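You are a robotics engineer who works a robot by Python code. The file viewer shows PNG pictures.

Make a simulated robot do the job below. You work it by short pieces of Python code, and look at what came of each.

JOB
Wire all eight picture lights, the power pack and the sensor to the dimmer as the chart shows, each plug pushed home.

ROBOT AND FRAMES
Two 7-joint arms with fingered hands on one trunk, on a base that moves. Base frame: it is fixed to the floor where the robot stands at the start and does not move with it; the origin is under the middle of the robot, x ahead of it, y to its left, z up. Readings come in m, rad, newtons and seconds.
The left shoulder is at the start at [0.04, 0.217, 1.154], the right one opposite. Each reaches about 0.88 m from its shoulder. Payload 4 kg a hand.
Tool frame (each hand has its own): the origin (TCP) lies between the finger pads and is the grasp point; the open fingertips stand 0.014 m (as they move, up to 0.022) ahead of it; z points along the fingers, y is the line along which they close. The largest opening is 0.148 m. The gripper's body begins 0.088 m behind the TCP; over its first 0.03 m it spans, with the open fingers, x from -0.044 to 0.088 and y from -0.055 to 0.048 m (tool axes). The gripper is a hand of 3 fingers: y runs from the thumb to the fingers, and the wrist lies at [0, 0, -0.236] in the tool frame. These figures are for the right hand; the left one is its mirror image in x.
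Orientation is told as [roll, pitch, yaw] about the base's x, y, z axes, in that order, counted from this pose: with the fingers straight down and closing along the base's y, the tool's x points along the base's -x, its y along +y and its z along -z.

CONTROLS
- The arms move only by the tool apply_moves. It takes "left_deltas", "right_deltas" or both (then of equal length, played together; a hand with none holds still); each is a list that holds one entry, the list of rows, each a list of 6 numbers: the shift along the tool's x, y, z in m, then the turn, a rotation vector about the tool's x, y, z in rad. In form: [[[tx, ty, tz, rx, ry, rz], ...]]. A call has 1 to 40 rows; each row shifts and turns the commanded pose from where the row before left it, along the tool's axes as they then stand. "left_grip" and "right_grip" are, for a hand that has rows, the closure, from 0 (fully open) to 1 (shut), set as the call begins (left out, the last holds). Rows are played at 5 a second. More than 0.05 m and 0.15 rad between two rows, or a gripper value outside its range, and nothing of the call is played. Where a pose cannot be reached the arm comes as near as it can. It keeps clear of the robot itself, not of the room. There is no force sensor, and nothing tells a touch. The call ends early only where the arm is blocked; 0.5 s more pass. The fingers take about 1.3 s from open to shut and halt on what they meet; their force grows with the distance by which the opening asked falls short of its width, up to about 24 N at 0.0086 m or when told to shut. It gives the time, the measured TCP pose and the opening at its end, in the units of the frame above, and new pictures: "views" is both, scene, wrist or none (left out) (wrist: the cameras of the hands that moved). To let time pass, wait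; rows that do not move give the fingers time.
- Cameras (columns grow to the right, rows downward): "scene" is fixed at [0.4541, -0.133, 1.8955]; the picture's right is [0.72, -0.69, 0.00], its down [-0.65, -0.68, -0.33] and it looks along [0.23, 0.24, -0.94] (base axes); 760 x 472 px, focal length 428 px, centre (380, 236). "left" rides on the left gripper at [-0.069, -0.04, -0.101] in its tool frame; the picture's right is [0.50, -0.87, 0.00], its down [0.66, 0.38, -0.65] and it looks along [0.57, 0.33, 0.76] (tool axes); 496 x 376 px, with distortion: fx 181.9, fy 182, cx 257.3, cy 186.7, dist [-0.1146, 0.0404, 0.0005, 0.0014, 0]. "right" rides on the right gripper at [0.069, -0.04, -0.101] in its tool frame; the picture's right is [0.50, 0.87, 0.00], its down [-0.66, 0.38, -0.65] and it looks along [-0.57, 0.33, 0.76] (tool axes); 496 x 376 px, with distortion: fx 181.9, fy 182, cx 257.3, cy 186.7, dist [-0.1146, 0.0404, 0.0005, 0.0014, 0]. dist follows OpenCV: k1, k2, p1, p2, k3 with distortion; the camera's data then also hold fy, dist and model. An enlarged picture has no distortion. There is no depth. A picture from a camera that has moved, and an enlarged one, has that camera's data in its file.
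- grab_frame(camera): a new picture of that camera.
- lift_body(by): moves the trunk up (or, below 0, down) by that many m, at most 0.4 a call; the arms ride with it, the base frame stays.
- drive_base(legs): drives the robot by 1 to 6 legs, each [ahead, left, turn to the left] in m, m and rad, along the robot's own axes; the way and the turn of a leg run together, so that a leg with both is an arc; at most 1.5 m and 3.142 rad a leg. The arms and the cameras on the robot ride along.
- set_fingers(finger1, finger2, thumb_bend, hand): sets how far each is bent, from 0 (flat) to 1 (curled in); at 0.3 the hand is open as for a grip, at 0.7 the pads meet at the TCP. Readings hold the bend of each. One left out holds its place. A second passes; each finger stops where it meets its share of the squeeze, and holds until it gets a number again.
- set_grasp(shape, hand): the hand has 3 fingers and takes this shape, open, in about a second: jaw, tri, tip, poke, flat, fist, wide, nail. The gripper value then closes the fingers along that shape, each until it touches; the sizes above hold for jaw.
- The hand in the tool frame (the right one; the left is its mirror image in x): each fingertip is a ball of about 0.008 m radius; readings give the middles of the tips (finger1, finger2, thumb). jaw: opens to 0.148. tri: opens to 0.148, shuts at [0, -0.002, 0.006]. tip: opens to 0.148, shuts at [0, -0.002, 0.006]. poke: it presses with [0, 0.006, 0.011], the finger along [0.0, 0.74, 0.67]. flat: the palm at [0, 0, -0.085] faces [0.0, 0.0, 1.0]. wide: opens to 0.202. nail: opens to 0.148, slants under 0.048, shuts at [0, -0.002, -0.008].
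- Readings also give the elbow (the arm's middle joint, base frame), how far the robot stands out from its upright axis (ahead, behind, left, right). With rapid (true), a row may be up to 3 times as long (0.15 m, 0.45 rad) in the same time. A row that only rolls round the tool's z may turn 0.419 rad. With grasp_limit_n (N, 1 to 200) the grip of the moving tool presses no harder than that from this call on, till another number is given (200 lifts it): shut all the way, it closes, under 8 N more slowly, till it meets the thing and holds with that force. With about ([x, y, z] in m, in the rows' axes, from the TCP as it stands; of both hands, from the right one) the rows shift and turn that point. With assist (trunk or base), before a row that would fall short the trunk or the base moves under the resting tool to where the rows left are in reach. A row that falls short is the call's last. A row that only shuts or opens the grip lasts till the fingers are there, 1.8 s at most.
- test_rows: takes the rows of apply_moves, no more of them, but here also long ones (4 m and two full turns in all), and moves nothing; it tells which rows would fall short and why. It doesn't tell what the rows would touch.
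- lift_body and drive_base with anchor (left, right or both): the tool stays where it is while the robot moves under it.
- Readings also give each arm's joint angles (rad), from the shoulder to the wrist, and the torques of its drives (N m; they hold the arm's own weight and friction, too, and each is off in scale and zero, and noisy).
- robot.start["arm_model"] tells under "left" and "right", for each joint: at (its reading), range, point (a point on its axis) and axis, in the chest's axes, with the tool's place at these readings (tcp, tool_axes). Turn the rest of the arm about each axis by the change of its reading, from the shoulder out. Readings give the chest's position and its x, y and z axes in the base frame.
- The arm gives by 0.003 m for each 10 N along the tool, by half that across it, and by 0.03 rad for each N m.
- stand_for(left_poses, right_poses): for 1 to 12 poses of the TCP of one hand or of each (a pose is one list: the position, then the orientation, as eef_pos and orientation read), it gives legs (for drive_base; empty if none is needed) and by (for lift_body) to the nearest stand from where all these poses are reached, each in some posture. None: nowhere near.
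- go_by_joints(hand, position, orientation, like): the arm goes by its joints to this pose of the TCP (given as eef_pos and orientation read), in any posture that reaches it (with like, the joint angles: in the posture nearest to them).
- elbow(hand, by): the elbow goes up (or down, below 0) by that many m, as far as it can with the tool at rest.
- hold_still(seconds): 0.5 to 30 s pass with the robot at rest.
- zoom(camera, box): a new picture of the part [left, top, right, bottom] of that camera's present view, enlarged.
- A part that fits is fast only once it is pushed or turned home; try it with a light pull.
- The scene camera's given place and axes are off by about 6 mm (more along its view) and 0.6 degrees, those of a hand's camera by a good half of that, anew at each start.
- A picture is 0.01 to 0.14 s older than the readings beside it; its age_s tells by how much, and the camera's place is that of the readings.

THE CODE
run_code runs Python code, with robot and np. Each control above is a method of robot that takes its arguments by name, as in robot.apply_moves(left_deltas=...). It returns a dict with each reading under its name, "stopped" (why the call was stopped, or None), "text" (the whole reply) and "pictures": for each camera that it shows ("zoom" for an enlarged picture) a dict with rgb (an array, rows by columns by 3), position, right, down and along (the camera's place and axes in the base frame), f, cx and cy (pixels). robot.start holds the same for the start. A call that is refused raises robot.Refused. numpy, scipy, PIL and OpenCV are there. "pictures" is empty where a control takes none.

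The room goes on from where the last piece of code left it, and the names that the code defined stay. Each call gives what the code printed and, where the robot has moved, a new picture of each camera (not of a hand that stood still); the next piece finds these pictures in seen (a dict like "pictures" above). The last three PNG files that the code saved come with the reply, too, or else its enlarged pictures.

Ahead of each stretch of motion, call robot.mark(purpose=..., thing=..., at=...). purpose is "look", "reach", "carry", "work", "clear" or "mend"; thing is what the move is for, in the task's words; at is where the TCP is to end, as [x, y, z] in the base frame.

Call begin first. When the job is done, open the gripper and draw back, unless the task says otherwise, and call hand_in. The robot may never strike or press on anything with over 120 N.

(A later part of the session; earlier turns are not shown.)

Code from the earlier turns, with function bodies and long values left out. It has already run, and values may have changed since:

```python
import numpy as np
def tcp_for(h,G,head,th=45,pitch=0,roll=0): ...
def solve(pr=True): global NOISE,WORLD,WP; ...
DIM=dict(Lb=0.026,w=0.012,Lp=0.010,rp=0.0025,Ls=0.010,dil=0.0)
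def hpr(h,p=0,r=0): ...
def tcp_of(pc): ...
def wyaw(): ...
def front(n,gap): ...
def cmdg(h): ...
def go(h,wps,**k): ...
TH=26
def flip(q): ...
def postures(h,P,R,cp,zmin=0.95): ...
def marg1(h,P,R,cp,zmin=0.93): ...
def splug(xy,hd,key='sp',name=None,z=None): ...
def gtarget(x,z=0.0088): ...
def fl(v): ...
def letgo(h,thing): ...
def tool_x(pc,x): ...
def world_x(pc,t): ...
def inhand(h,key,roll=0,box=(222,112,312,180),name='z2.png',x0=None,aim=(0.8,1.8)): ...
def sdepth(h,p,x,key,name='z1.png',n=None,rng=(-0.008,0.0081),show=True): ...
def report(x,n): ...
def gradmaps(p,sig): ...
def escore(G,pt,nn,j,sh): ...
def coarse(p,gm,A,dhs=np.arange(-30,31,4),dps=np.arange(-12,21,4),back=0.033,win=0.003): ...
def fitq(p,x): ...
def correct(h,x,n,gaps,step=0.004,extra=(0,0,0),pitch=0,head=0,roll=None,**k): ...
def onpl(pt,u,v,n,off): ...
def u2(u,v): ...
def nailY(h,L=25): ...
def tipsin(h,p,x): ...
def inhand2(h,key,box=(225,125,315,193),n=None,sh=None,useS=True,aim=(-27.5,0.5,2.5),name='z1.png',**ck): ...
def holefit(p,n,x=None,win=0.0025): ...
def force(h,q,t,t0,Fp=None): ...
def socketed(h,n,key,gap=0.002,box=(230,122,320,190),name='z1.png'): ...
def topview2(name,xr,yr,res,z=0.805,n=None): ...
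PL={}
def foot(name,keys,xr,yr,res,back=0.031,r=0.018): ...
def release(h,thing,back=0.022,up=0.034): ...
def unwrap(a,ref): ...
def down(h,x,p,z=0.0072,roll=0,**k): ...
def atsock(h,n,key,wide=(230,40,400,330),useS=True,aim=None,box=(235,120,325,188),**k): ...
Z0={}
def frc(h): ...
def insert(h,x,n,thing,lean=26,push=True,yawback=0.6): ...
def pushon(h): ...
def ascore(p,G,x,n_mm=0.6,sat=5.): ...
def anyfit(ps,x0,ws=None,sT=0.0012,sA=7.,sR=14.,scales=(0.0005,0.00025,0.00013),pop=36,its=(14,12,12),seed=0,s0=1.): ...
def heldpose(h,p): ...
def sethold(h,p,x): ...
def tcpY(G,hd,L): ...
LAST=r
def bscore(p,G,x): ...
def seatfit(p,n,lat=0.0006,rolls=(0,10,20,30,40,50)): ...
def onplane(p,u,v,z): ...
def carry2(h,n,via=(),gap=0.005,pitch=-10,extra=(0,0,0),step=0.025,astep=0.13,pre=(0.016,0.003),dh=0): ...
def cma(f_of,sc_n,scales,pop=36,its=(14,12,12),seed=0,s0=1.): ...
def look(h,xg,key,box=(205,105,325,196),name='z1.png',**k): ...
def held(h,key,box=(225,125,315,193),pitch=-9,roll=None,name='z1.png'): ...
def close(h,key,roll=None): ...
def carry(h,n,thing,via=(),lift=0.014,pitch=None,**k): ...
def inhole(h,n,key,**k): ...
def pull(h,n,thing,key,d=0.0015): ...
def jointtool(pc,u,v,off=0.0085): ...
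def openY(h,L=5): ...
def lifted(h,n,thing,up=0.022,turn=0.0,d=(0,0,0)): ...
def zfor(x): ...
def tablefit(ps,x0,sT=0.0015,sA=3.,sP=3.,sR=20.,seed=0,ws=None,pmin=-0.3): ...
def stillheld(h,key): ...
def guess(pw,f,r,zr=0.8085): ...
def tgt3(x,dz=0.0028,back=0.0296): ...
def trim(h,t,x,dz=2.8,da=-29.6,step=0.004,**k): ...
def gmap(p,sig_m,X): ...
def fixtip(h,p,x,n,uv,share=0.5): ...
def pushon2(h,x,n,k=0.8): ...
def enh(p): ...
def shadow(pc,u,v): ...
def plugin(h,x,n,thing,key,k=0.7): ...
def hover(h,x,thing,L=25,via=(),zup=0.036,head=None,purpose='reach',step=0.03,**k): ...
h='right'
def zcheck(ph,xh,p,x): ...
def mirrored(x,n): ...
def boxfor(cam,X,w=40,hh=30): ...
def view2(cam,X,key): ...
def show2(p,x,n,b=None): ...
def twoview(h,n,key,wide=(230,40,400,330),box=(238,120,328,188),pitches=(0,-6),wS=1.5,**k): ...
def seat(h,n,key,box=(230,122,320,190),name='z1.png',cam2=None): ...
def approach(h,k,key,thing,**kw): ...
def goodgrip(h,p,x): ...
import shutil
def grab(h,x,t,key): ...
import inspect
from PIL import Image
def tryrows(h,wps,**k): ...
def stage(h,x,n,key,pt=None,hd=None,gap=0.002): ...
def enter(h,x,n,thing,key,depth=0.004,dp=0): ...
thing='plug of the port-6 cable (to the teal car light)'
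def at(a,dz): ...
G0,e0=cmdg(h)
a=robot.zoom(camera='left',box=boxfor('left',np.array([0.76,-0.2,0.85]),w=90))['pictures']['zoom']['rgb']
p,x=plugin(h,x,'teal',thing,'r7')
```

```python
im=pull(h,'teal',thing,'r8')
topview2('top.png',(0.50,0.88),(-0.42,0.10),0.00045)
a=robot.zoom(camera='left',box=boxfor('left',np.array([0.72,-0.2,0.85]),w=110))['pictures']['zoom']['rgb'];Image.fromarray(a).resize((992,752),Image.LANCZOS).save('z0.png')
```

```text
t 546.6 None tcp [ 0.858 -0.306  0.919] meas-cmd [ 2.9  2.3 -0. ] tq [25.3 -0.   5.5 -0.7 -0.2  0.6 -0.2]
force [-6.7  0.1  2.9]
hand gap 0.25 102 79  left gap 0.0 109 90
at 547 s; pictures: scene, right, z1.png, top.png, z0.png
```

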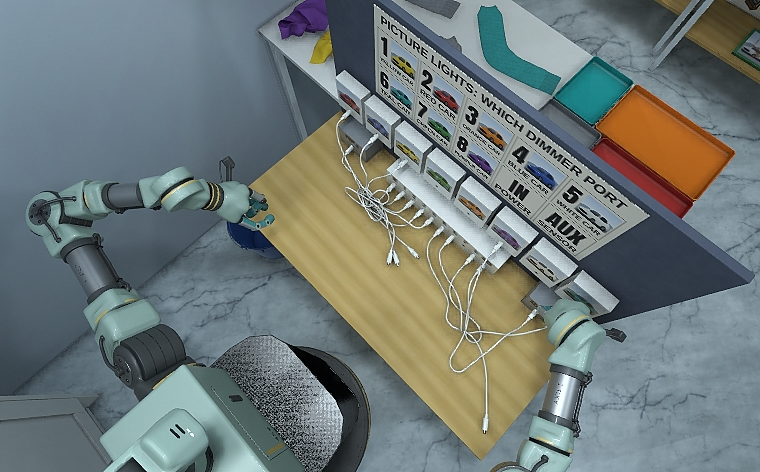

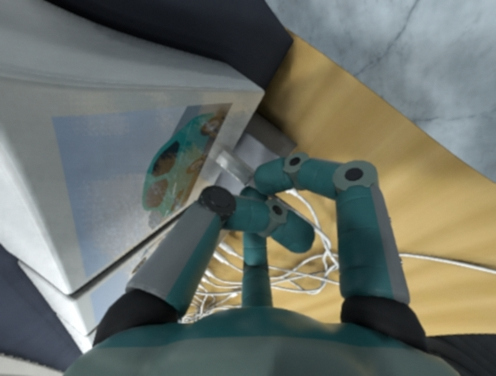

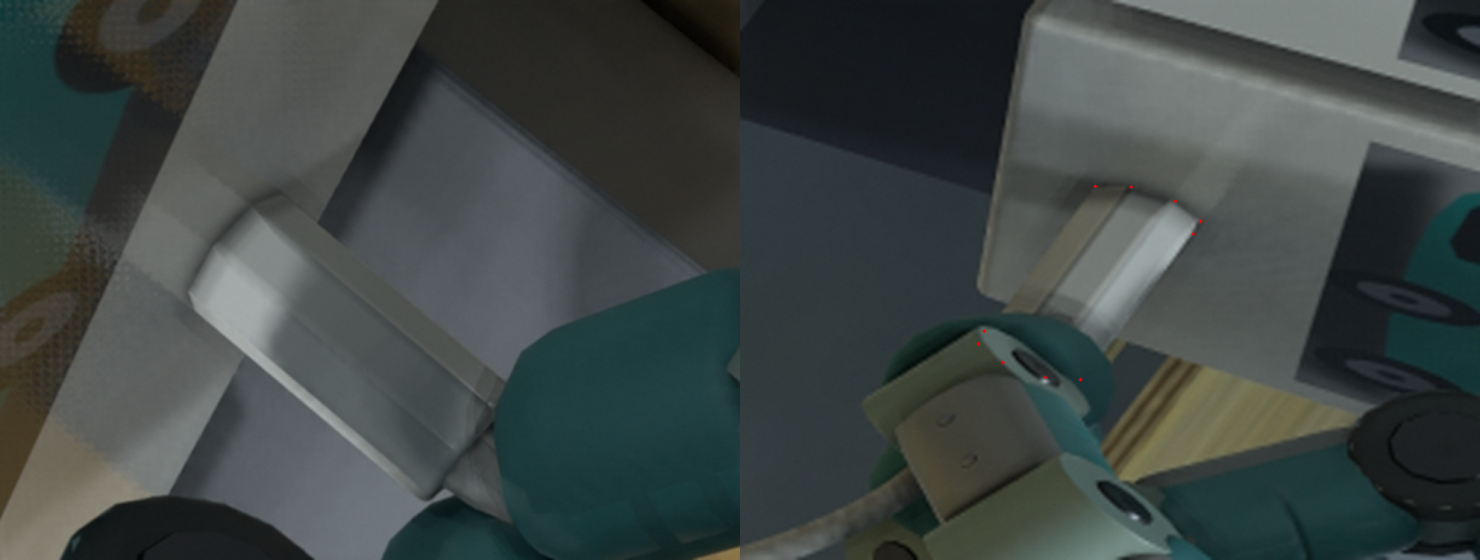

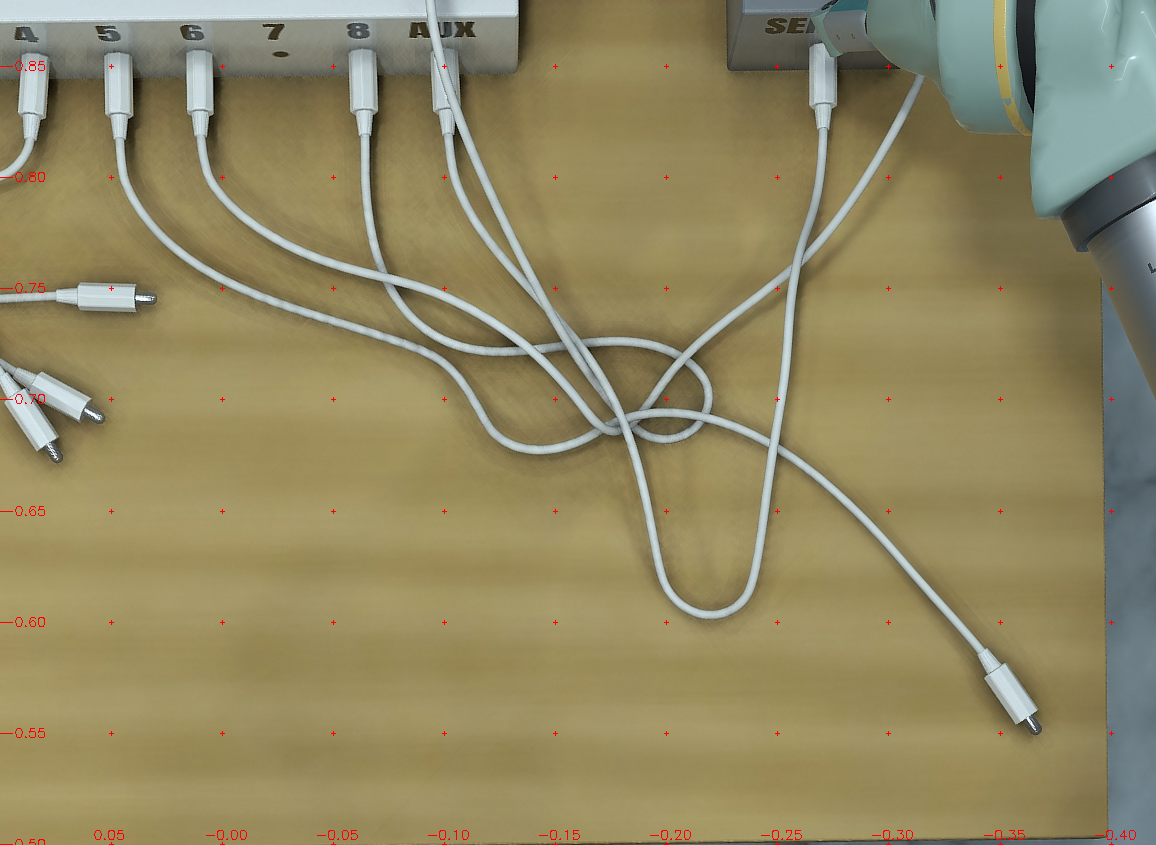

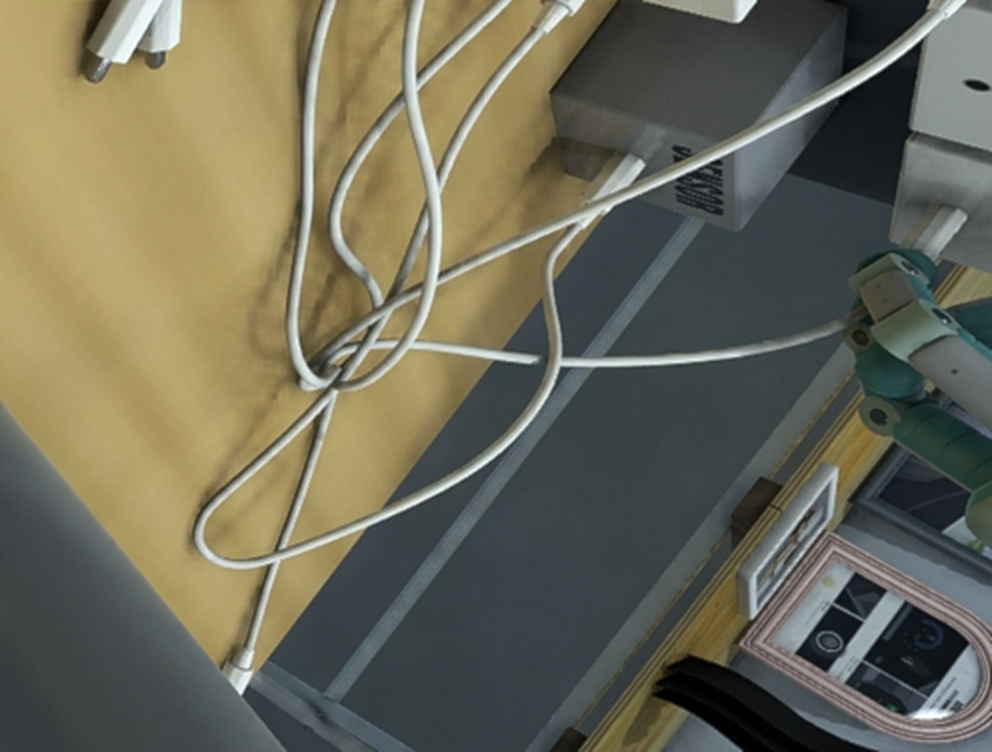

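```python
PL['J2'],im=splug((0.557,-0.362),-146,key='sJ2',name='z0.png')
print([ (j['range']) for j in robot.start['arm_model']['right']['joints']] if 'joints' in robot.start['arm_model']['right'] else robot.start['arm_model']['right'])
nailY(h,25);G0,e0=cmdg(h);xj=PL['J2'];Gj=gtarget(xj,0.0083)
w=[(G0+[-0.022,0,0.034],*e0,0.05),(np.array([0.76,-0.33,0.96]),-35,0,0,0.05),(np.array([0.64,-0.345,0.91]),-105,0,0,0.05),(Gj+[0,0,0.036],xj[3],0,0,0.05),(Gj,xj[3],0,0,0.05)]
print(tryrows(h,w,astep=0.14))
cp=np.array(LAST['chest position']);P,R=tcp_for(h,Gj,xj[3],TH);print(postures(h,P,R,cp))
```

```text
scene plug [0.5574, -0.3615, 0.8074, -145.225, 0.0, 9.3091] (0.56, [179])
{'at': [1.8771, 0.51295, -1.41302, 1.83626, -2.02755, 2.23943, 2.15409], 'range': [[-1.15192, 2.96706], [-0.40143, 2.56563], [-2.56563, 2.56563], [0.03491, 2.51327], [-2.86234, 2.86234], [-2.86234, 2.86234], [-3.00197, 3.00197]], 'point': [[0.0353, -0.1474, 0.0008], [0.0353, -0.2176, 0.0008], [0.1263, -0.2714, 0.0299], [0.3508, -0.3711, 0.1068], [0.3942, -0.2933, 0.1362], [0.4285, -0.1122, 0.1775], [0.4288, -0.112, 0.1225]], 'axis': [array([ 0.   , -1.   , -0.001]), array([ 0.305,  0.001, -0.952]), array([ 0.83 , -0.491,  0.266]), array([-0.375, -0.138,  0.917]), array([0.181, 0.959, 0.218]), array([-0.472,  0.725, -0.501]), array([ 0.006,  0.003, -1.   ])], 'slides': [False, False, False, False, False, False, False], 'tcp': [0.4299, -0.1116, -0.0582], 'tool_axes': [[-1.0, 0.0021, -0.0058], [0.0021, 1.0, 0.0027], [0.0058, 0.0027, -1.0]]}
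every row is in reach
right fingertips at the last pose, as now bent (base frame): [[0.574, -0.34, 0.812], [0.584, -0.354, 0.812], [0.608, -0.326, 0.828]]
{1: (0.53, array([ 1.6,  0.8, -1.8,  1.6, -2.3,  2.3,  2.5])), -1: (0.64, array([ 1.7,  0.8, -1.9,  1.6,  0.9, -2.2, -0.6]))}
at 547 s; pictures: scene, z0.png
```

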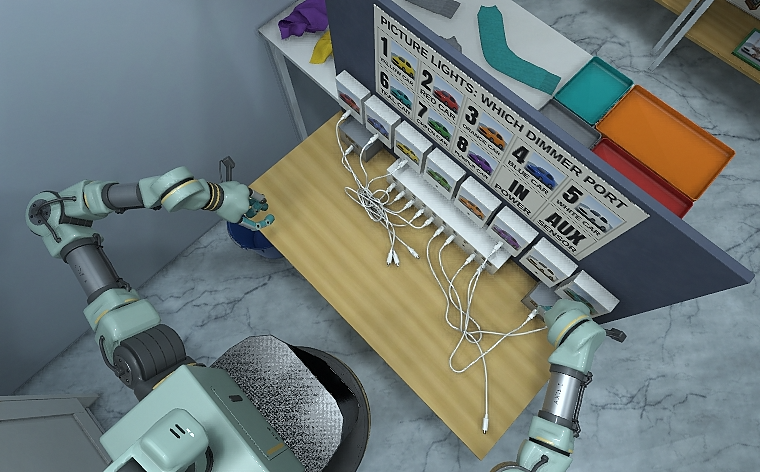

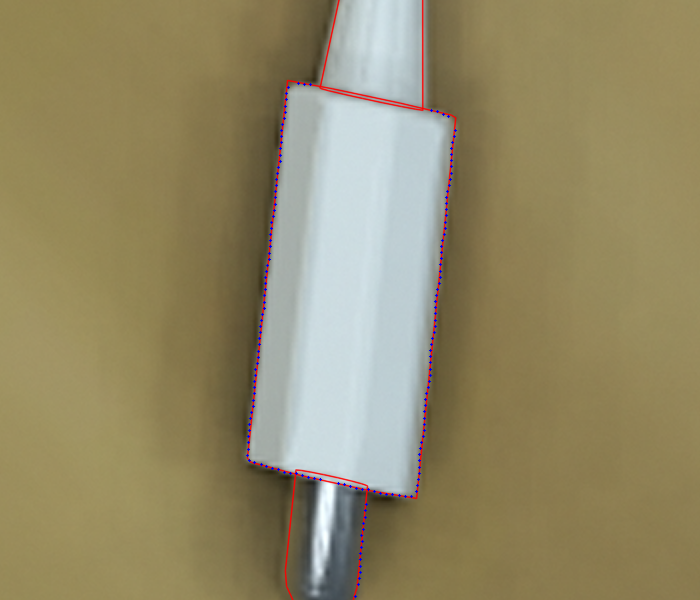

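```python
release(h,thing)
thing='plug of the port-5 cable (to the white car light)'
p,x,t=approach(h,'J2','s1',thing,via=[(np.array([0.76,-0.335,0.96]),-35,0,0,0.03),(np.array([0.64,-0.35,0.91]),-105,0,0,0.035)],L=25)
im=seat(None,'teal','s1s',name='z2.png')
```

```text
bend [0.65, 0.65, 1.0] r [0.018 0.019 0.028] z [ 0.005  0.006 -0.038] pair dist 0.0497
t 554.1 right stop None G [ 0.587 -0.34   0.845] hpr [-145.    -0.     0.3] meas-cmd mm [ 1.4  2.6 -0.8] [ 0.22 -0.04  0.34] q [ 1.77  0.81 -1.88  1.62 -2.22  2.31  2.47] tq [19.1 -1.2  5.9 -1.8 -0.2  0.3 -0.3]
bend [0.71, 0.71, 0.98] r [0.015 0.015 0.025] z [-0.008 -0.007 -0.035] pair dist 0.0339
elbow [0.4401, -0.4595, 1.0986]
hand plug [0.5572, -0.3639, 0.8074, -145.7491, -0.3, 24.7893] [[228], [228]] vs guess [-0.3 -2.4  0.  -0.5 -0.3  0. ]
tips in plug frame [[-37.6, -15.8, 35.3], [-37.0, 9.5, 34.6]]
t 556.9 right stop None G [ 0.582 -0.349  0.81 ] hpr [-146.     0.1   -0.1] meas-cmd mm [ 1.  -0.5 -2.3] [-0.11  0.09  0.19] q [ 1.69  0.84 -1.86  1.62 -2.23  2.24  2.52] tq [19.3  0.   6.3 -1.4 -0.3  0.3 -0.3]
force [0.5 0.6 0.6] [[0.0127, 0.0082, -0.0082], [-0.0125, 0.0078, -0.007]]
hand plug [0.5575, -0.3646, 0.8074, -145.44, -0.3, 27.9411] [[213], [213]] vs guess [ 0.4 -0.6  0.   0.3  0.   0. ]
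tips in plug frame [[-29.0, -12.2, 1.4], [-27.9, 13.0, 0.4]]
scene gap 0.5 152 125
at 557 s; pictures: scene, right, z0.png, z1.png, z2.png
```

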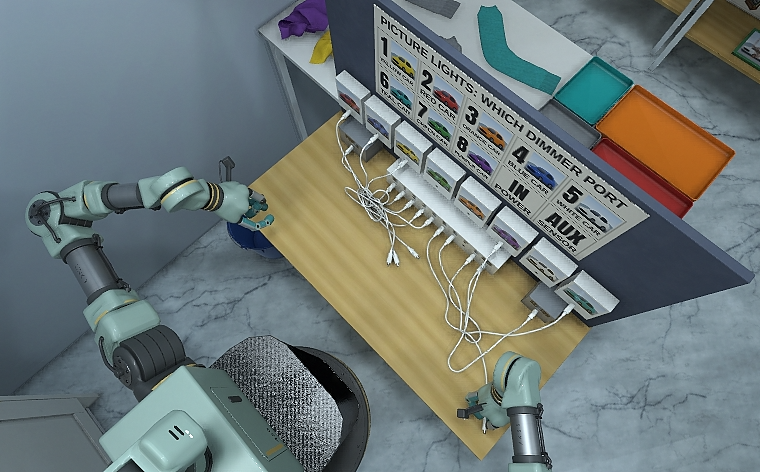

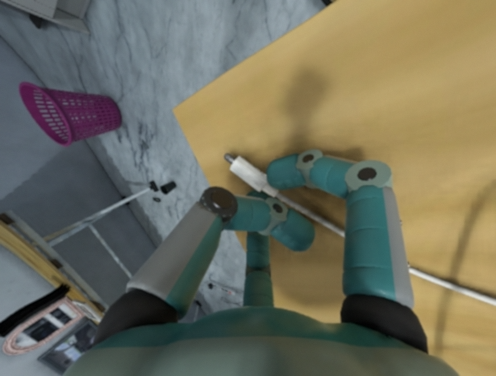

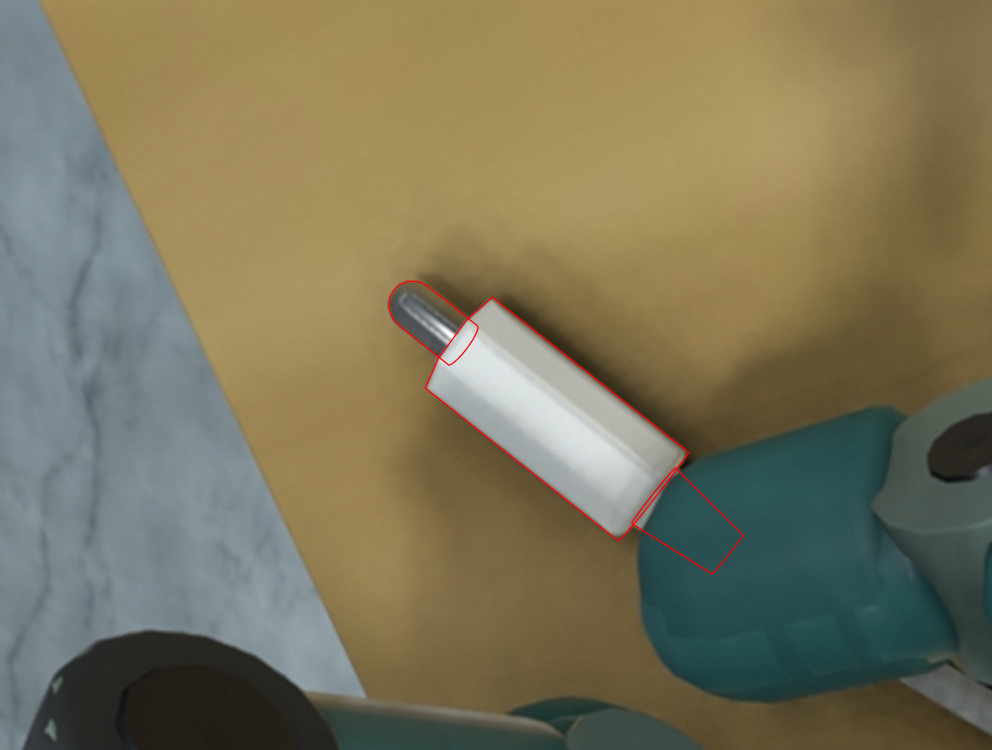

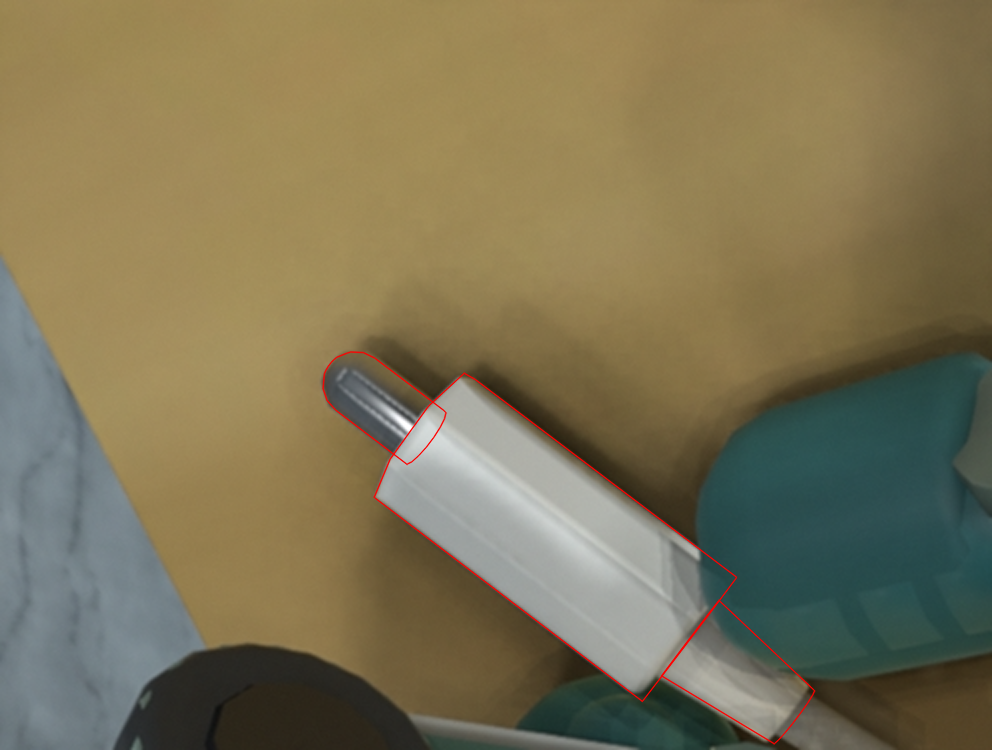

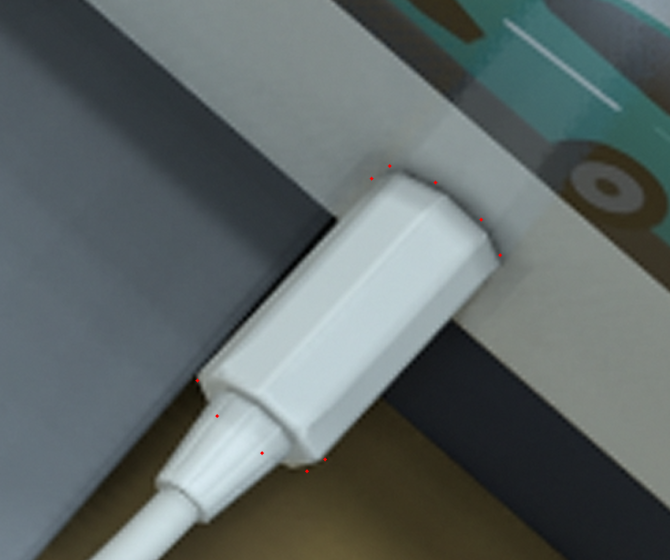

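```python
Tn=np.array([[0.013,0.0075,-0.0083],[-0.0128,0.0075,-0.0083]])
def tips2(h,p,x):
    P,R=tcp_of(p);T=Tn*([1,1,1] if h=='right' else [-1,1,1])
    a=((P+T@R.T-x[:3])@hpr(x[3],x[4])*1e3);xx,q,m=anyfit([p],x.copy(),its=(10,8,6));b=((P+T@R.T-xx[:3])@hpr(xx[3],xx[4])*1e3)
    print('table fit',a.round(1).tolist(),'free fit',b.round(1).tolist(),q,xx[3:5].round(1));return (a+b)/2
t=tips2(h,p,x);print(cmdg(h))
```

```text
table fit [[-28.5, -12.5, 1.8], [-28.2, 13.3, 1.7]] free fit [[-28.6, -13.2, 2.8], [-28.6, 12.6, 2.8]] [219] [-146.   -1.]
(array([ 0.581, -0.349,  0.812]), array([-145.921,    0.041,   -0.301]))
at 557 s; pictures: none, as the robot has not moved
```

```python
r=trim(h,t,x,dz=3.0,da=-29.9)
p,x=look(h,x,'s2c',box=(215,115,325,198),name=None);t=tips2(h,p,x)
if 2.2<t[:,2].mean()<4.2:
    p,x=close(h,'s2d',roll=x[5]);shutil.move('z1.png','z0.png');ok=goodgrip(h,p,x);print(x,cmdg(h))
topview2('top.png',(0.50,0.88),(-0.42,0.10),0.00045)
```

```text
trim [-1.4 -0.   0.7]
t 557.7 right stop None G [ 0.583 -0.347  0.812] hpr [-146.     0.1   -0.1] meas-cmd mm [ 1.   1.  -1.3] [-0.11  0.09  0.19] q [ 1.69  0.83 -1.86  1.62 -2.23  2.25  2.51] tq [20.3  0.   6.2 -0.7 -0.3  0.4 -0.2]
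hand plug [0.5579, -0.3641, 0.8074, -145.4945, -0.3, 28.7989] [[227], [227]] vs guess [ 0.4  0.5  0.  -0.1  0.   0. ]
table fit [[-30.7, -12.5, 3.0], [-30.5, 13.3, 3.0]] free fit [[-30.8, -13.1, 3.9], [-30.7, 12.7, 3.8]] [229] [-145.8   -0.5]
bend [0.75, 0.75, 1.0] r [0.008 0.009 0.029] z [-0.011 -0.011 -0.039] pair dist 0.0389
[[0.0079, 0.0029, -0.0108], [-0.009, 0.0023, -0.0113]] tip distance 16.9
score [[245], [245]] slide -0.5 in hand: yaw,pitch [ -3.1 -16.8] tips [[-32.9, -10.1, 4.5], [-33.3, 6.8, 5.3]]
good grip True
[   0.553   -0.368    0.82  -149.085  -16.656   35.796] (array([ 0.552, -0.369,  0.822]), array([-148.945,  -16.749,   -0.316]))
at 559 s; pictures: scene, z0.png, top.png
```

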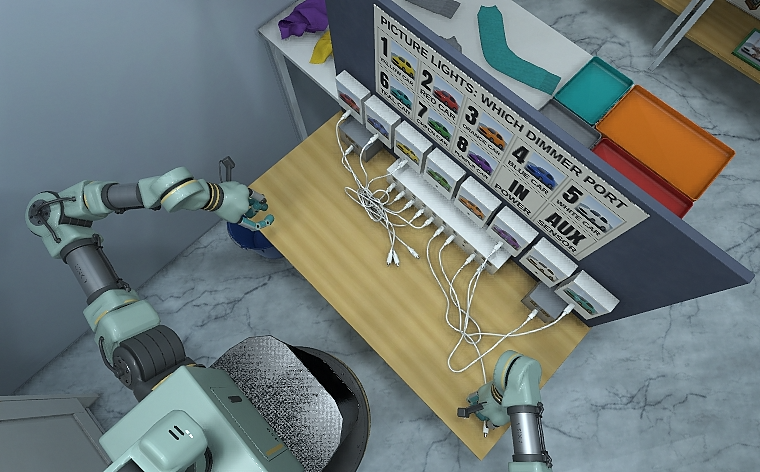

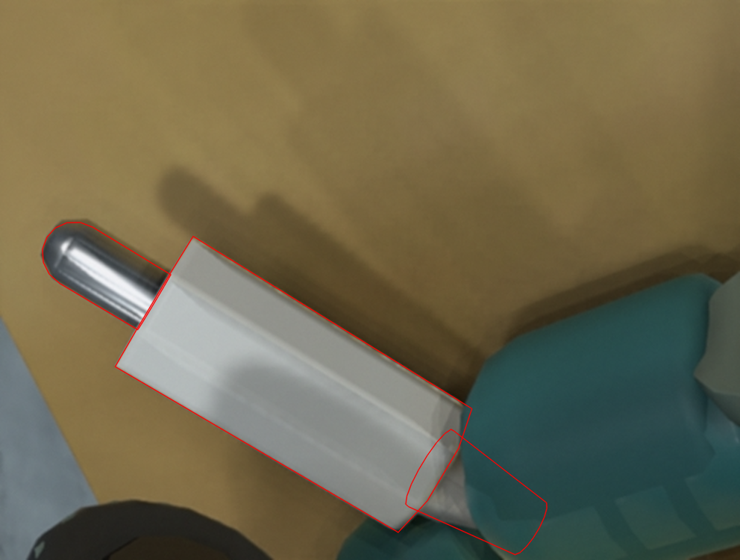

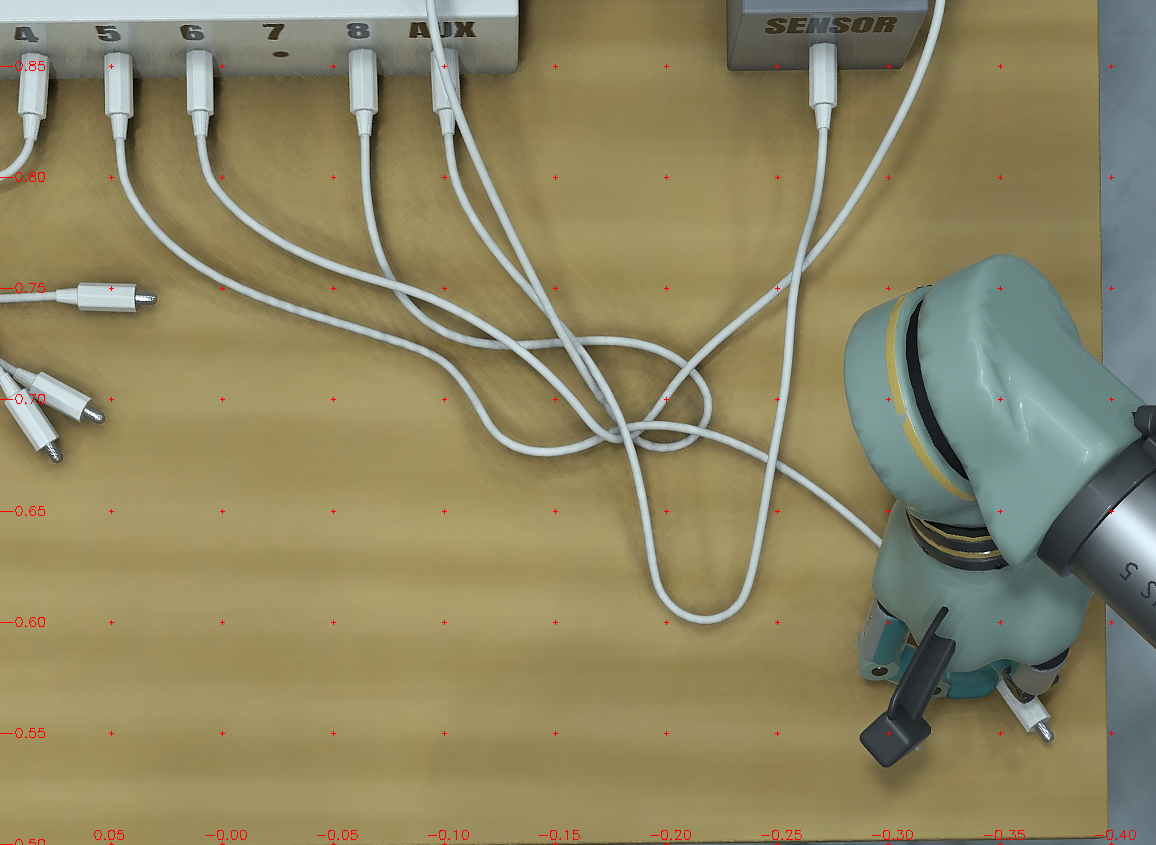

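```python
G0,e0=cmdg(h);Z0[h]=np.array(LAST[h+'_joint torques'])
robot.mark(purpose='carry',thing=thing,at=fl(tcp_for(h,front('white',0.005),wyaw(),TH,-12)[0]))
r=go(h,[(G0+[0,0.002,0.008],e0[0]+2,e0[1],0,0.006),(np.array([0.525,-0.315,0.83]),-138,-15,0,0.02),(np.array([0.522,-0.225,0.83]),-112,-15,0,0.02)]);frc(h)
print(stillheld(h,'s3'))
topview2('top.png',(0.46,0.88),(-0.42,0.10),0.00045)
```

```text
t 561.0 right stop None G [ 0.522 -0.223  0.829] hpr [-112.1  -15.3    0.3] meas-cmd mm [-0.2  2.  -1. ] [-0.05 -0.3   0.33] q [ 1.69  0.54 -1.79  2.02 -2.26  2.23  2.57] tq [19.8  1.8  6.6 -0.8 -0.4  0.3 -0.3]
force [ 0.2 -0.7  0.1]
held score [241] [ 0.7 -0.5 -1.2 -0.1 -0.1 -0.4] in hand: yaw,pitch [ -3.6 -17.3] tips [[-32.6, -11.2, 5.9], [-33.1, 5.7, 6.9]]
True
at 561 s; pictures: scene, right, top.png
```

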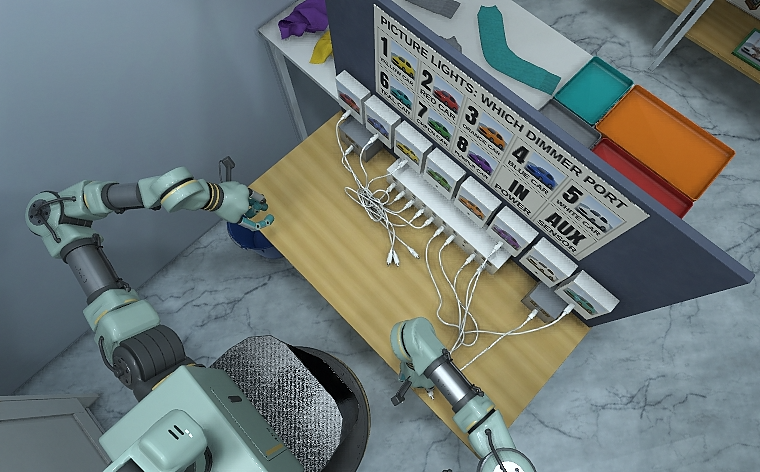

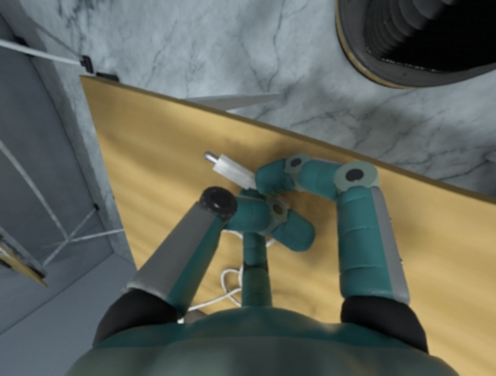

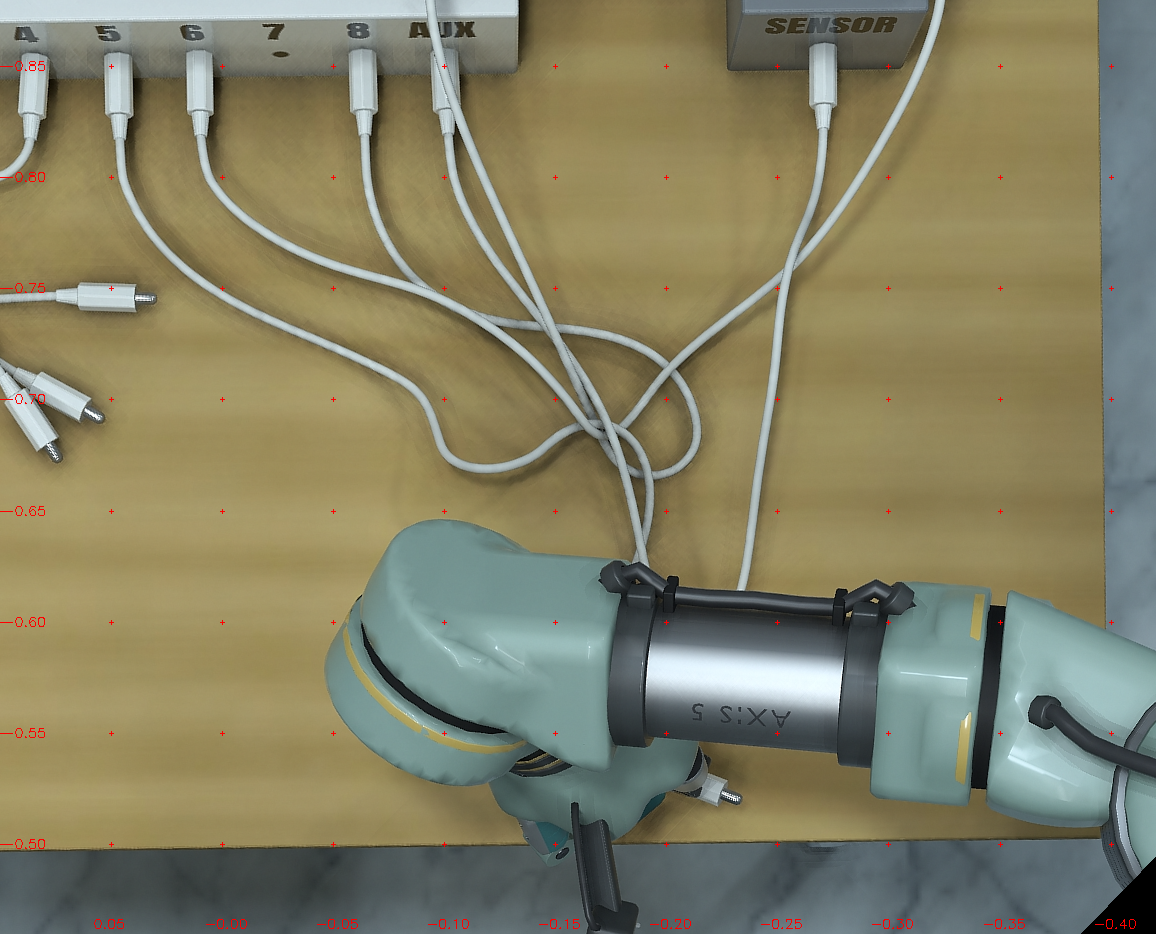

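```python
a=robot.zoom(camera='left',box=boxfor('left',np.array([0.65,-0.2,0.82]),w=60))['pictures']['zoom']['rgb'];Image.fromarray(a).resize((992,752),Image.LANCZOS).save('z0.png')
a=robot.zoom(camera='right',box=[170,180,350,320])['pictures']['zoom']['rgb'];Image.fromarray(a).resize((992,752),Image.LANCZOS).save('z1.png')
```

```text
at 561 s; pictures: z0.png, z1.png
```

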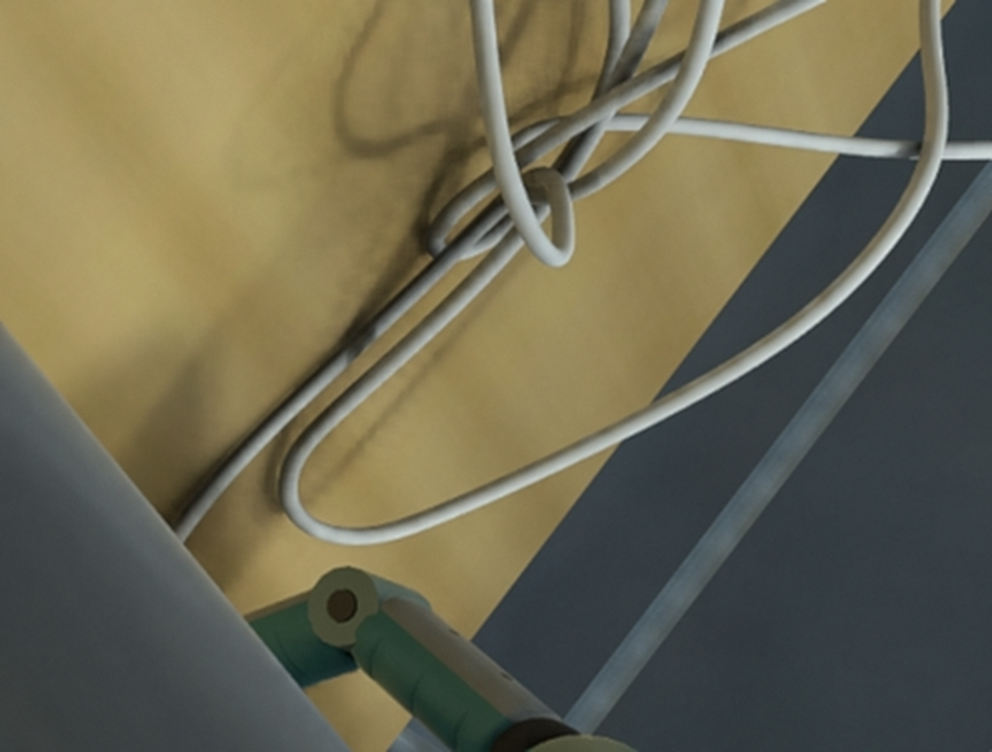

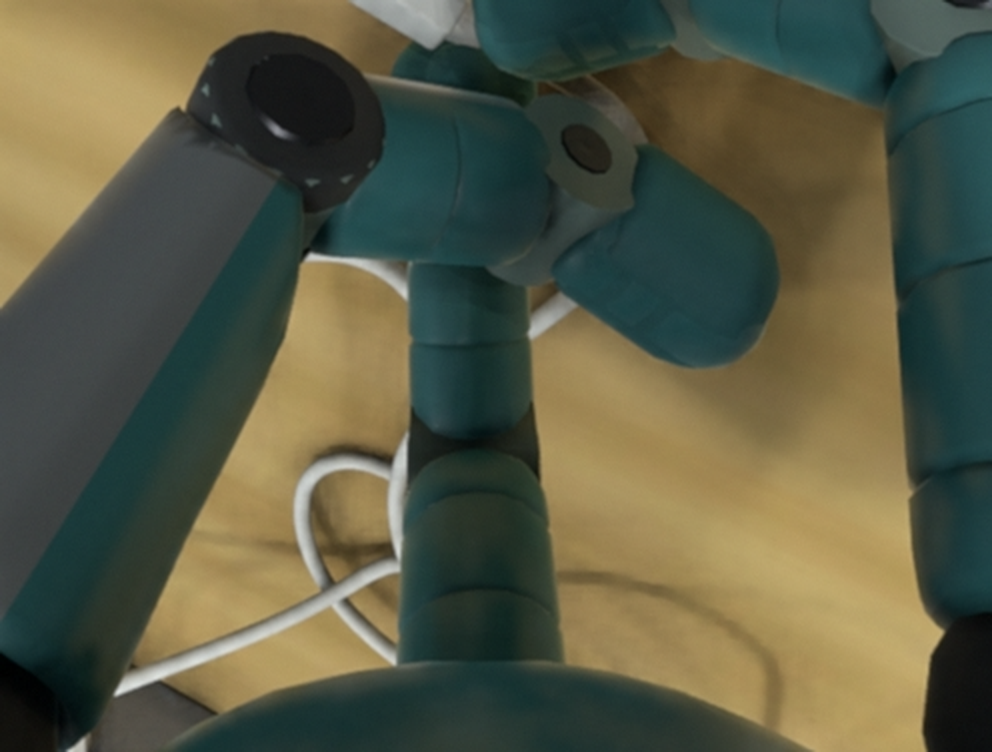

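```python
r=carry2(h,'white',via=[(np.array([0.55,-0.165,0.865]),-85,-15,0,0.022),(np.array([0.645,-0.145,0.925]),-45,-14,0,0.025),(np.array([0.77,-0.18,0.938]),-10,-14,0,0.025)],gap=0.006,pitch=-14,pre=(0.014,0.003),step=0.018,dh=-2)
frc(h)
p,x=twoview(h,'white','s4',pitches=(0,-6))
```

```text
t 566.5 right stop None G [ 0.869 -0.2    0.917] hpr [ -1.2 -14.4  -0.2] meas-cmd mm [ 0.4  1.5 -1.5] [ 0.15 -0.38 -0.24] q [ 1.8   0.44 -1.82  1.08 -1.95  1.45  0.2 ] tq [25.4  0.1  6.  -2.  -0.6 -0.1 -0.3]
[[0.0079, 0.0029, -0.0108], [-0.009, 0.0023, -0.0113]] tip distance 16.9 elbow [0.5057, -0.345, 1.1243]
force [-0.6 -0.8  5.9]
locate [-0.5  0.5  0.1] hole [-0.1 -0.1 -0. ] 630 left hole [-0.4  0.8 -0.7] 230
 mono [214] -14.1 slide 0.8 both [185, 164] 430 mid [-32.6  -2.1   5.5] tip-socket [-7.7 -1.6 -1.5] F-socket [-16.7  -1.3  -3.8] head,pitch -1.8 -13.8
 mono [216] -14.2 slide 0.8 both [186, 163] 430 mid [-32.6  -2.1   5.5] tip-socket [-7.7 -1.6 -1.5] F-socket [-16.7  -1.3  -3.8] head,pitch -1.9 -13.8
in hand: yaw,pitch [ -3.5 -16.7] tips [[-32.4, -10.6, 5.1], [-32.9, 6.3, 5.9]]
tip-socket [-7.7 -1.6 -1.5] F-socket [-16.7  -1.3  -3.8] head,pitch -1.8 -13.8
at 567 s; pictures: scene, right, z1.png
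```

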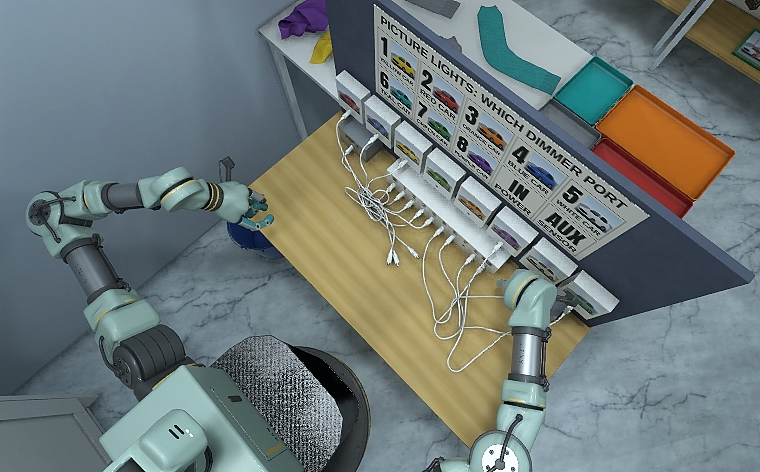

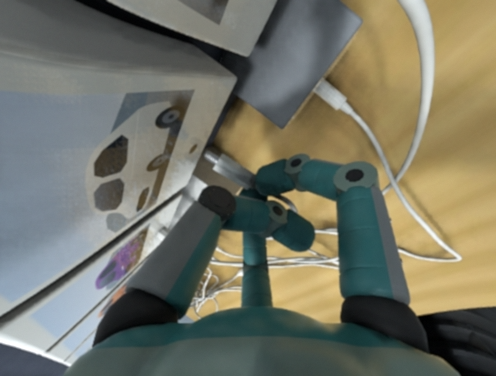

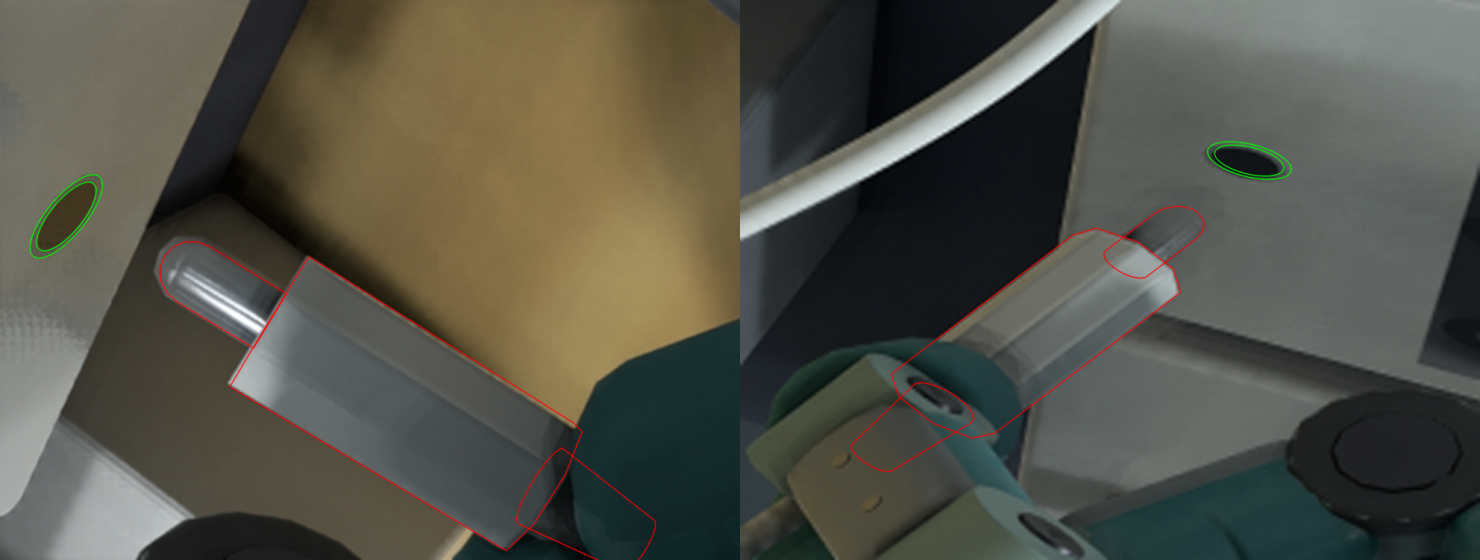

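```python
p,x=enter(h,x,'white',thing,'s5')
tip=(x[:3]+hpr(x[3],x[4])[:,0]*DIM['Lp']-WORLD['white'])@hpr(wyaw())*1e3
shutil.move('z1.png','z2.png')
if tip[0]>1.0 and np.hypot(tip[1],tip[2])<1.0:
    p,x=plugin(h,x,'white',thing,'s6')
```

```text
t 567.9 right stop None G [ 0.879 -0.2    0.92 ] hpr [ -1.1 -13.6  -0.2] meas-cmd mm [-0.5  0.8 -0.6] [ 0.19 -0.15 -0.2 ] q [ 1.8   0.4  -1.81  0.99 -1.93  1.46  0.14] tq [25.4 -0.3  5.8 -2.9 -0.9 -0.8 -0.3]
force [ 4.2  0.3 -1.1]
locate [0. 0. 0.] hole [-0.5  0.7  0.5] 163 left hole [ 1.4 -2.   1.8] 121
 mono [176] -8.6 slide -3.2 both [139, 165] 384 mid [-34.2  -1.    3.9] tip-socket [ 3.  -1.8  2.5] F-socket [-6.  -1.2  0.5] head,pitch -3.7 -12.3
in hand: yaw,pitch [ -5.5 -15.5] tips [[-34.2, -9.1, 4.3], [-34.1, 7.2, 3.6]]
tip-socket [ 3.  -1.8  2.5] F-socket [-6.  -1.2  0.5] head,pitch -3.7 -12.3
at 568 s; pictures: scene, right, z2.png
```

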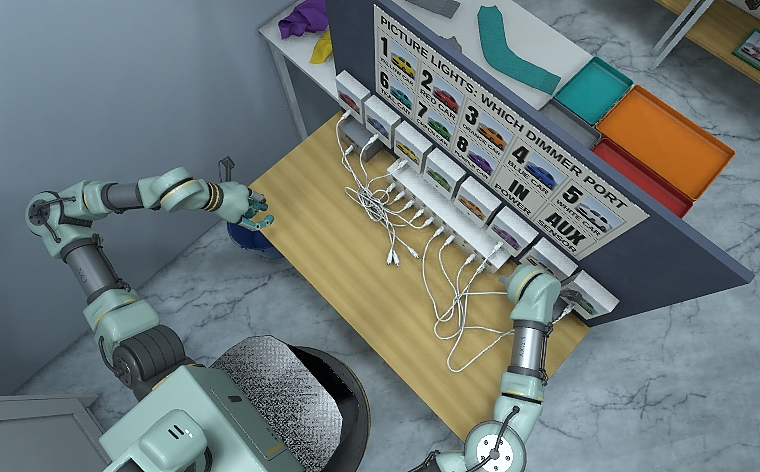

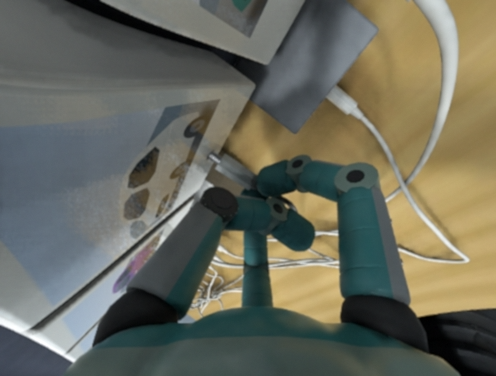

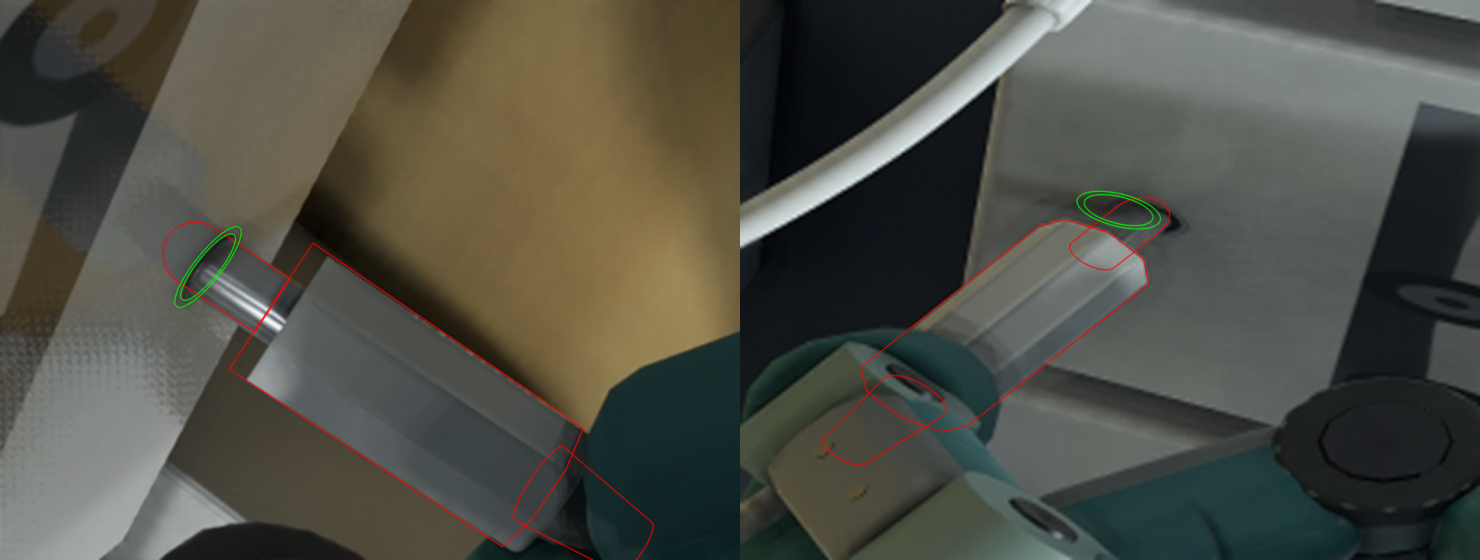

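```python
src=inspect.getsource(twoview)
src=src.replace("    es,ss=holefit(b,n,x0,win=0.0015 if b['hand']=='scene' else 0.003);","    b['position']=b['position']+ES.get((b['hand'],n),0)\n    es,ss=holefit(b,n,x0,win=0.0015 if b['hand']=='scene' else (0.0009 if (b['hand'],n) in ES else 0.003))\n    if ss>150 and b['hand']!='scene' and (b['hand'],n) not in ES:ES[(b['hand'],n)]=es\n    ")
ES={('left','white'):np.array([-0.4,0.8,-0.7])*1e-3}
twoview_src=src;exec(src)
p,x=twoview(h,'white','s5b',pitches=(0,),sA=6)
```

```text
locate [0. 0. 0.] hole [-0.4  0.8  0.6] 228 left hole [ 0.4 -0.6  0.6] 126
 mono [184] -9.8 slide -0.8 both [180, 163] 423 mid [-32.6  -2.1   5.9] tip-socket [ 2.1 -0.3  0.6] F-socket [-7.   0.2 -1.5] head,pitch -3.4 -12.7
in hand: yaw,pitch [ -5.2 -15.8] tips [[-32.7, -10.3, 6.2], [-32.5, 6.1, 5.5]]
tip-socket [ 2.1 -0.3  0.6] F-socket [-7.   0.2 -1.5] head,pitch -3.4 -12.7
at 568 s; pictures: z1.png
```

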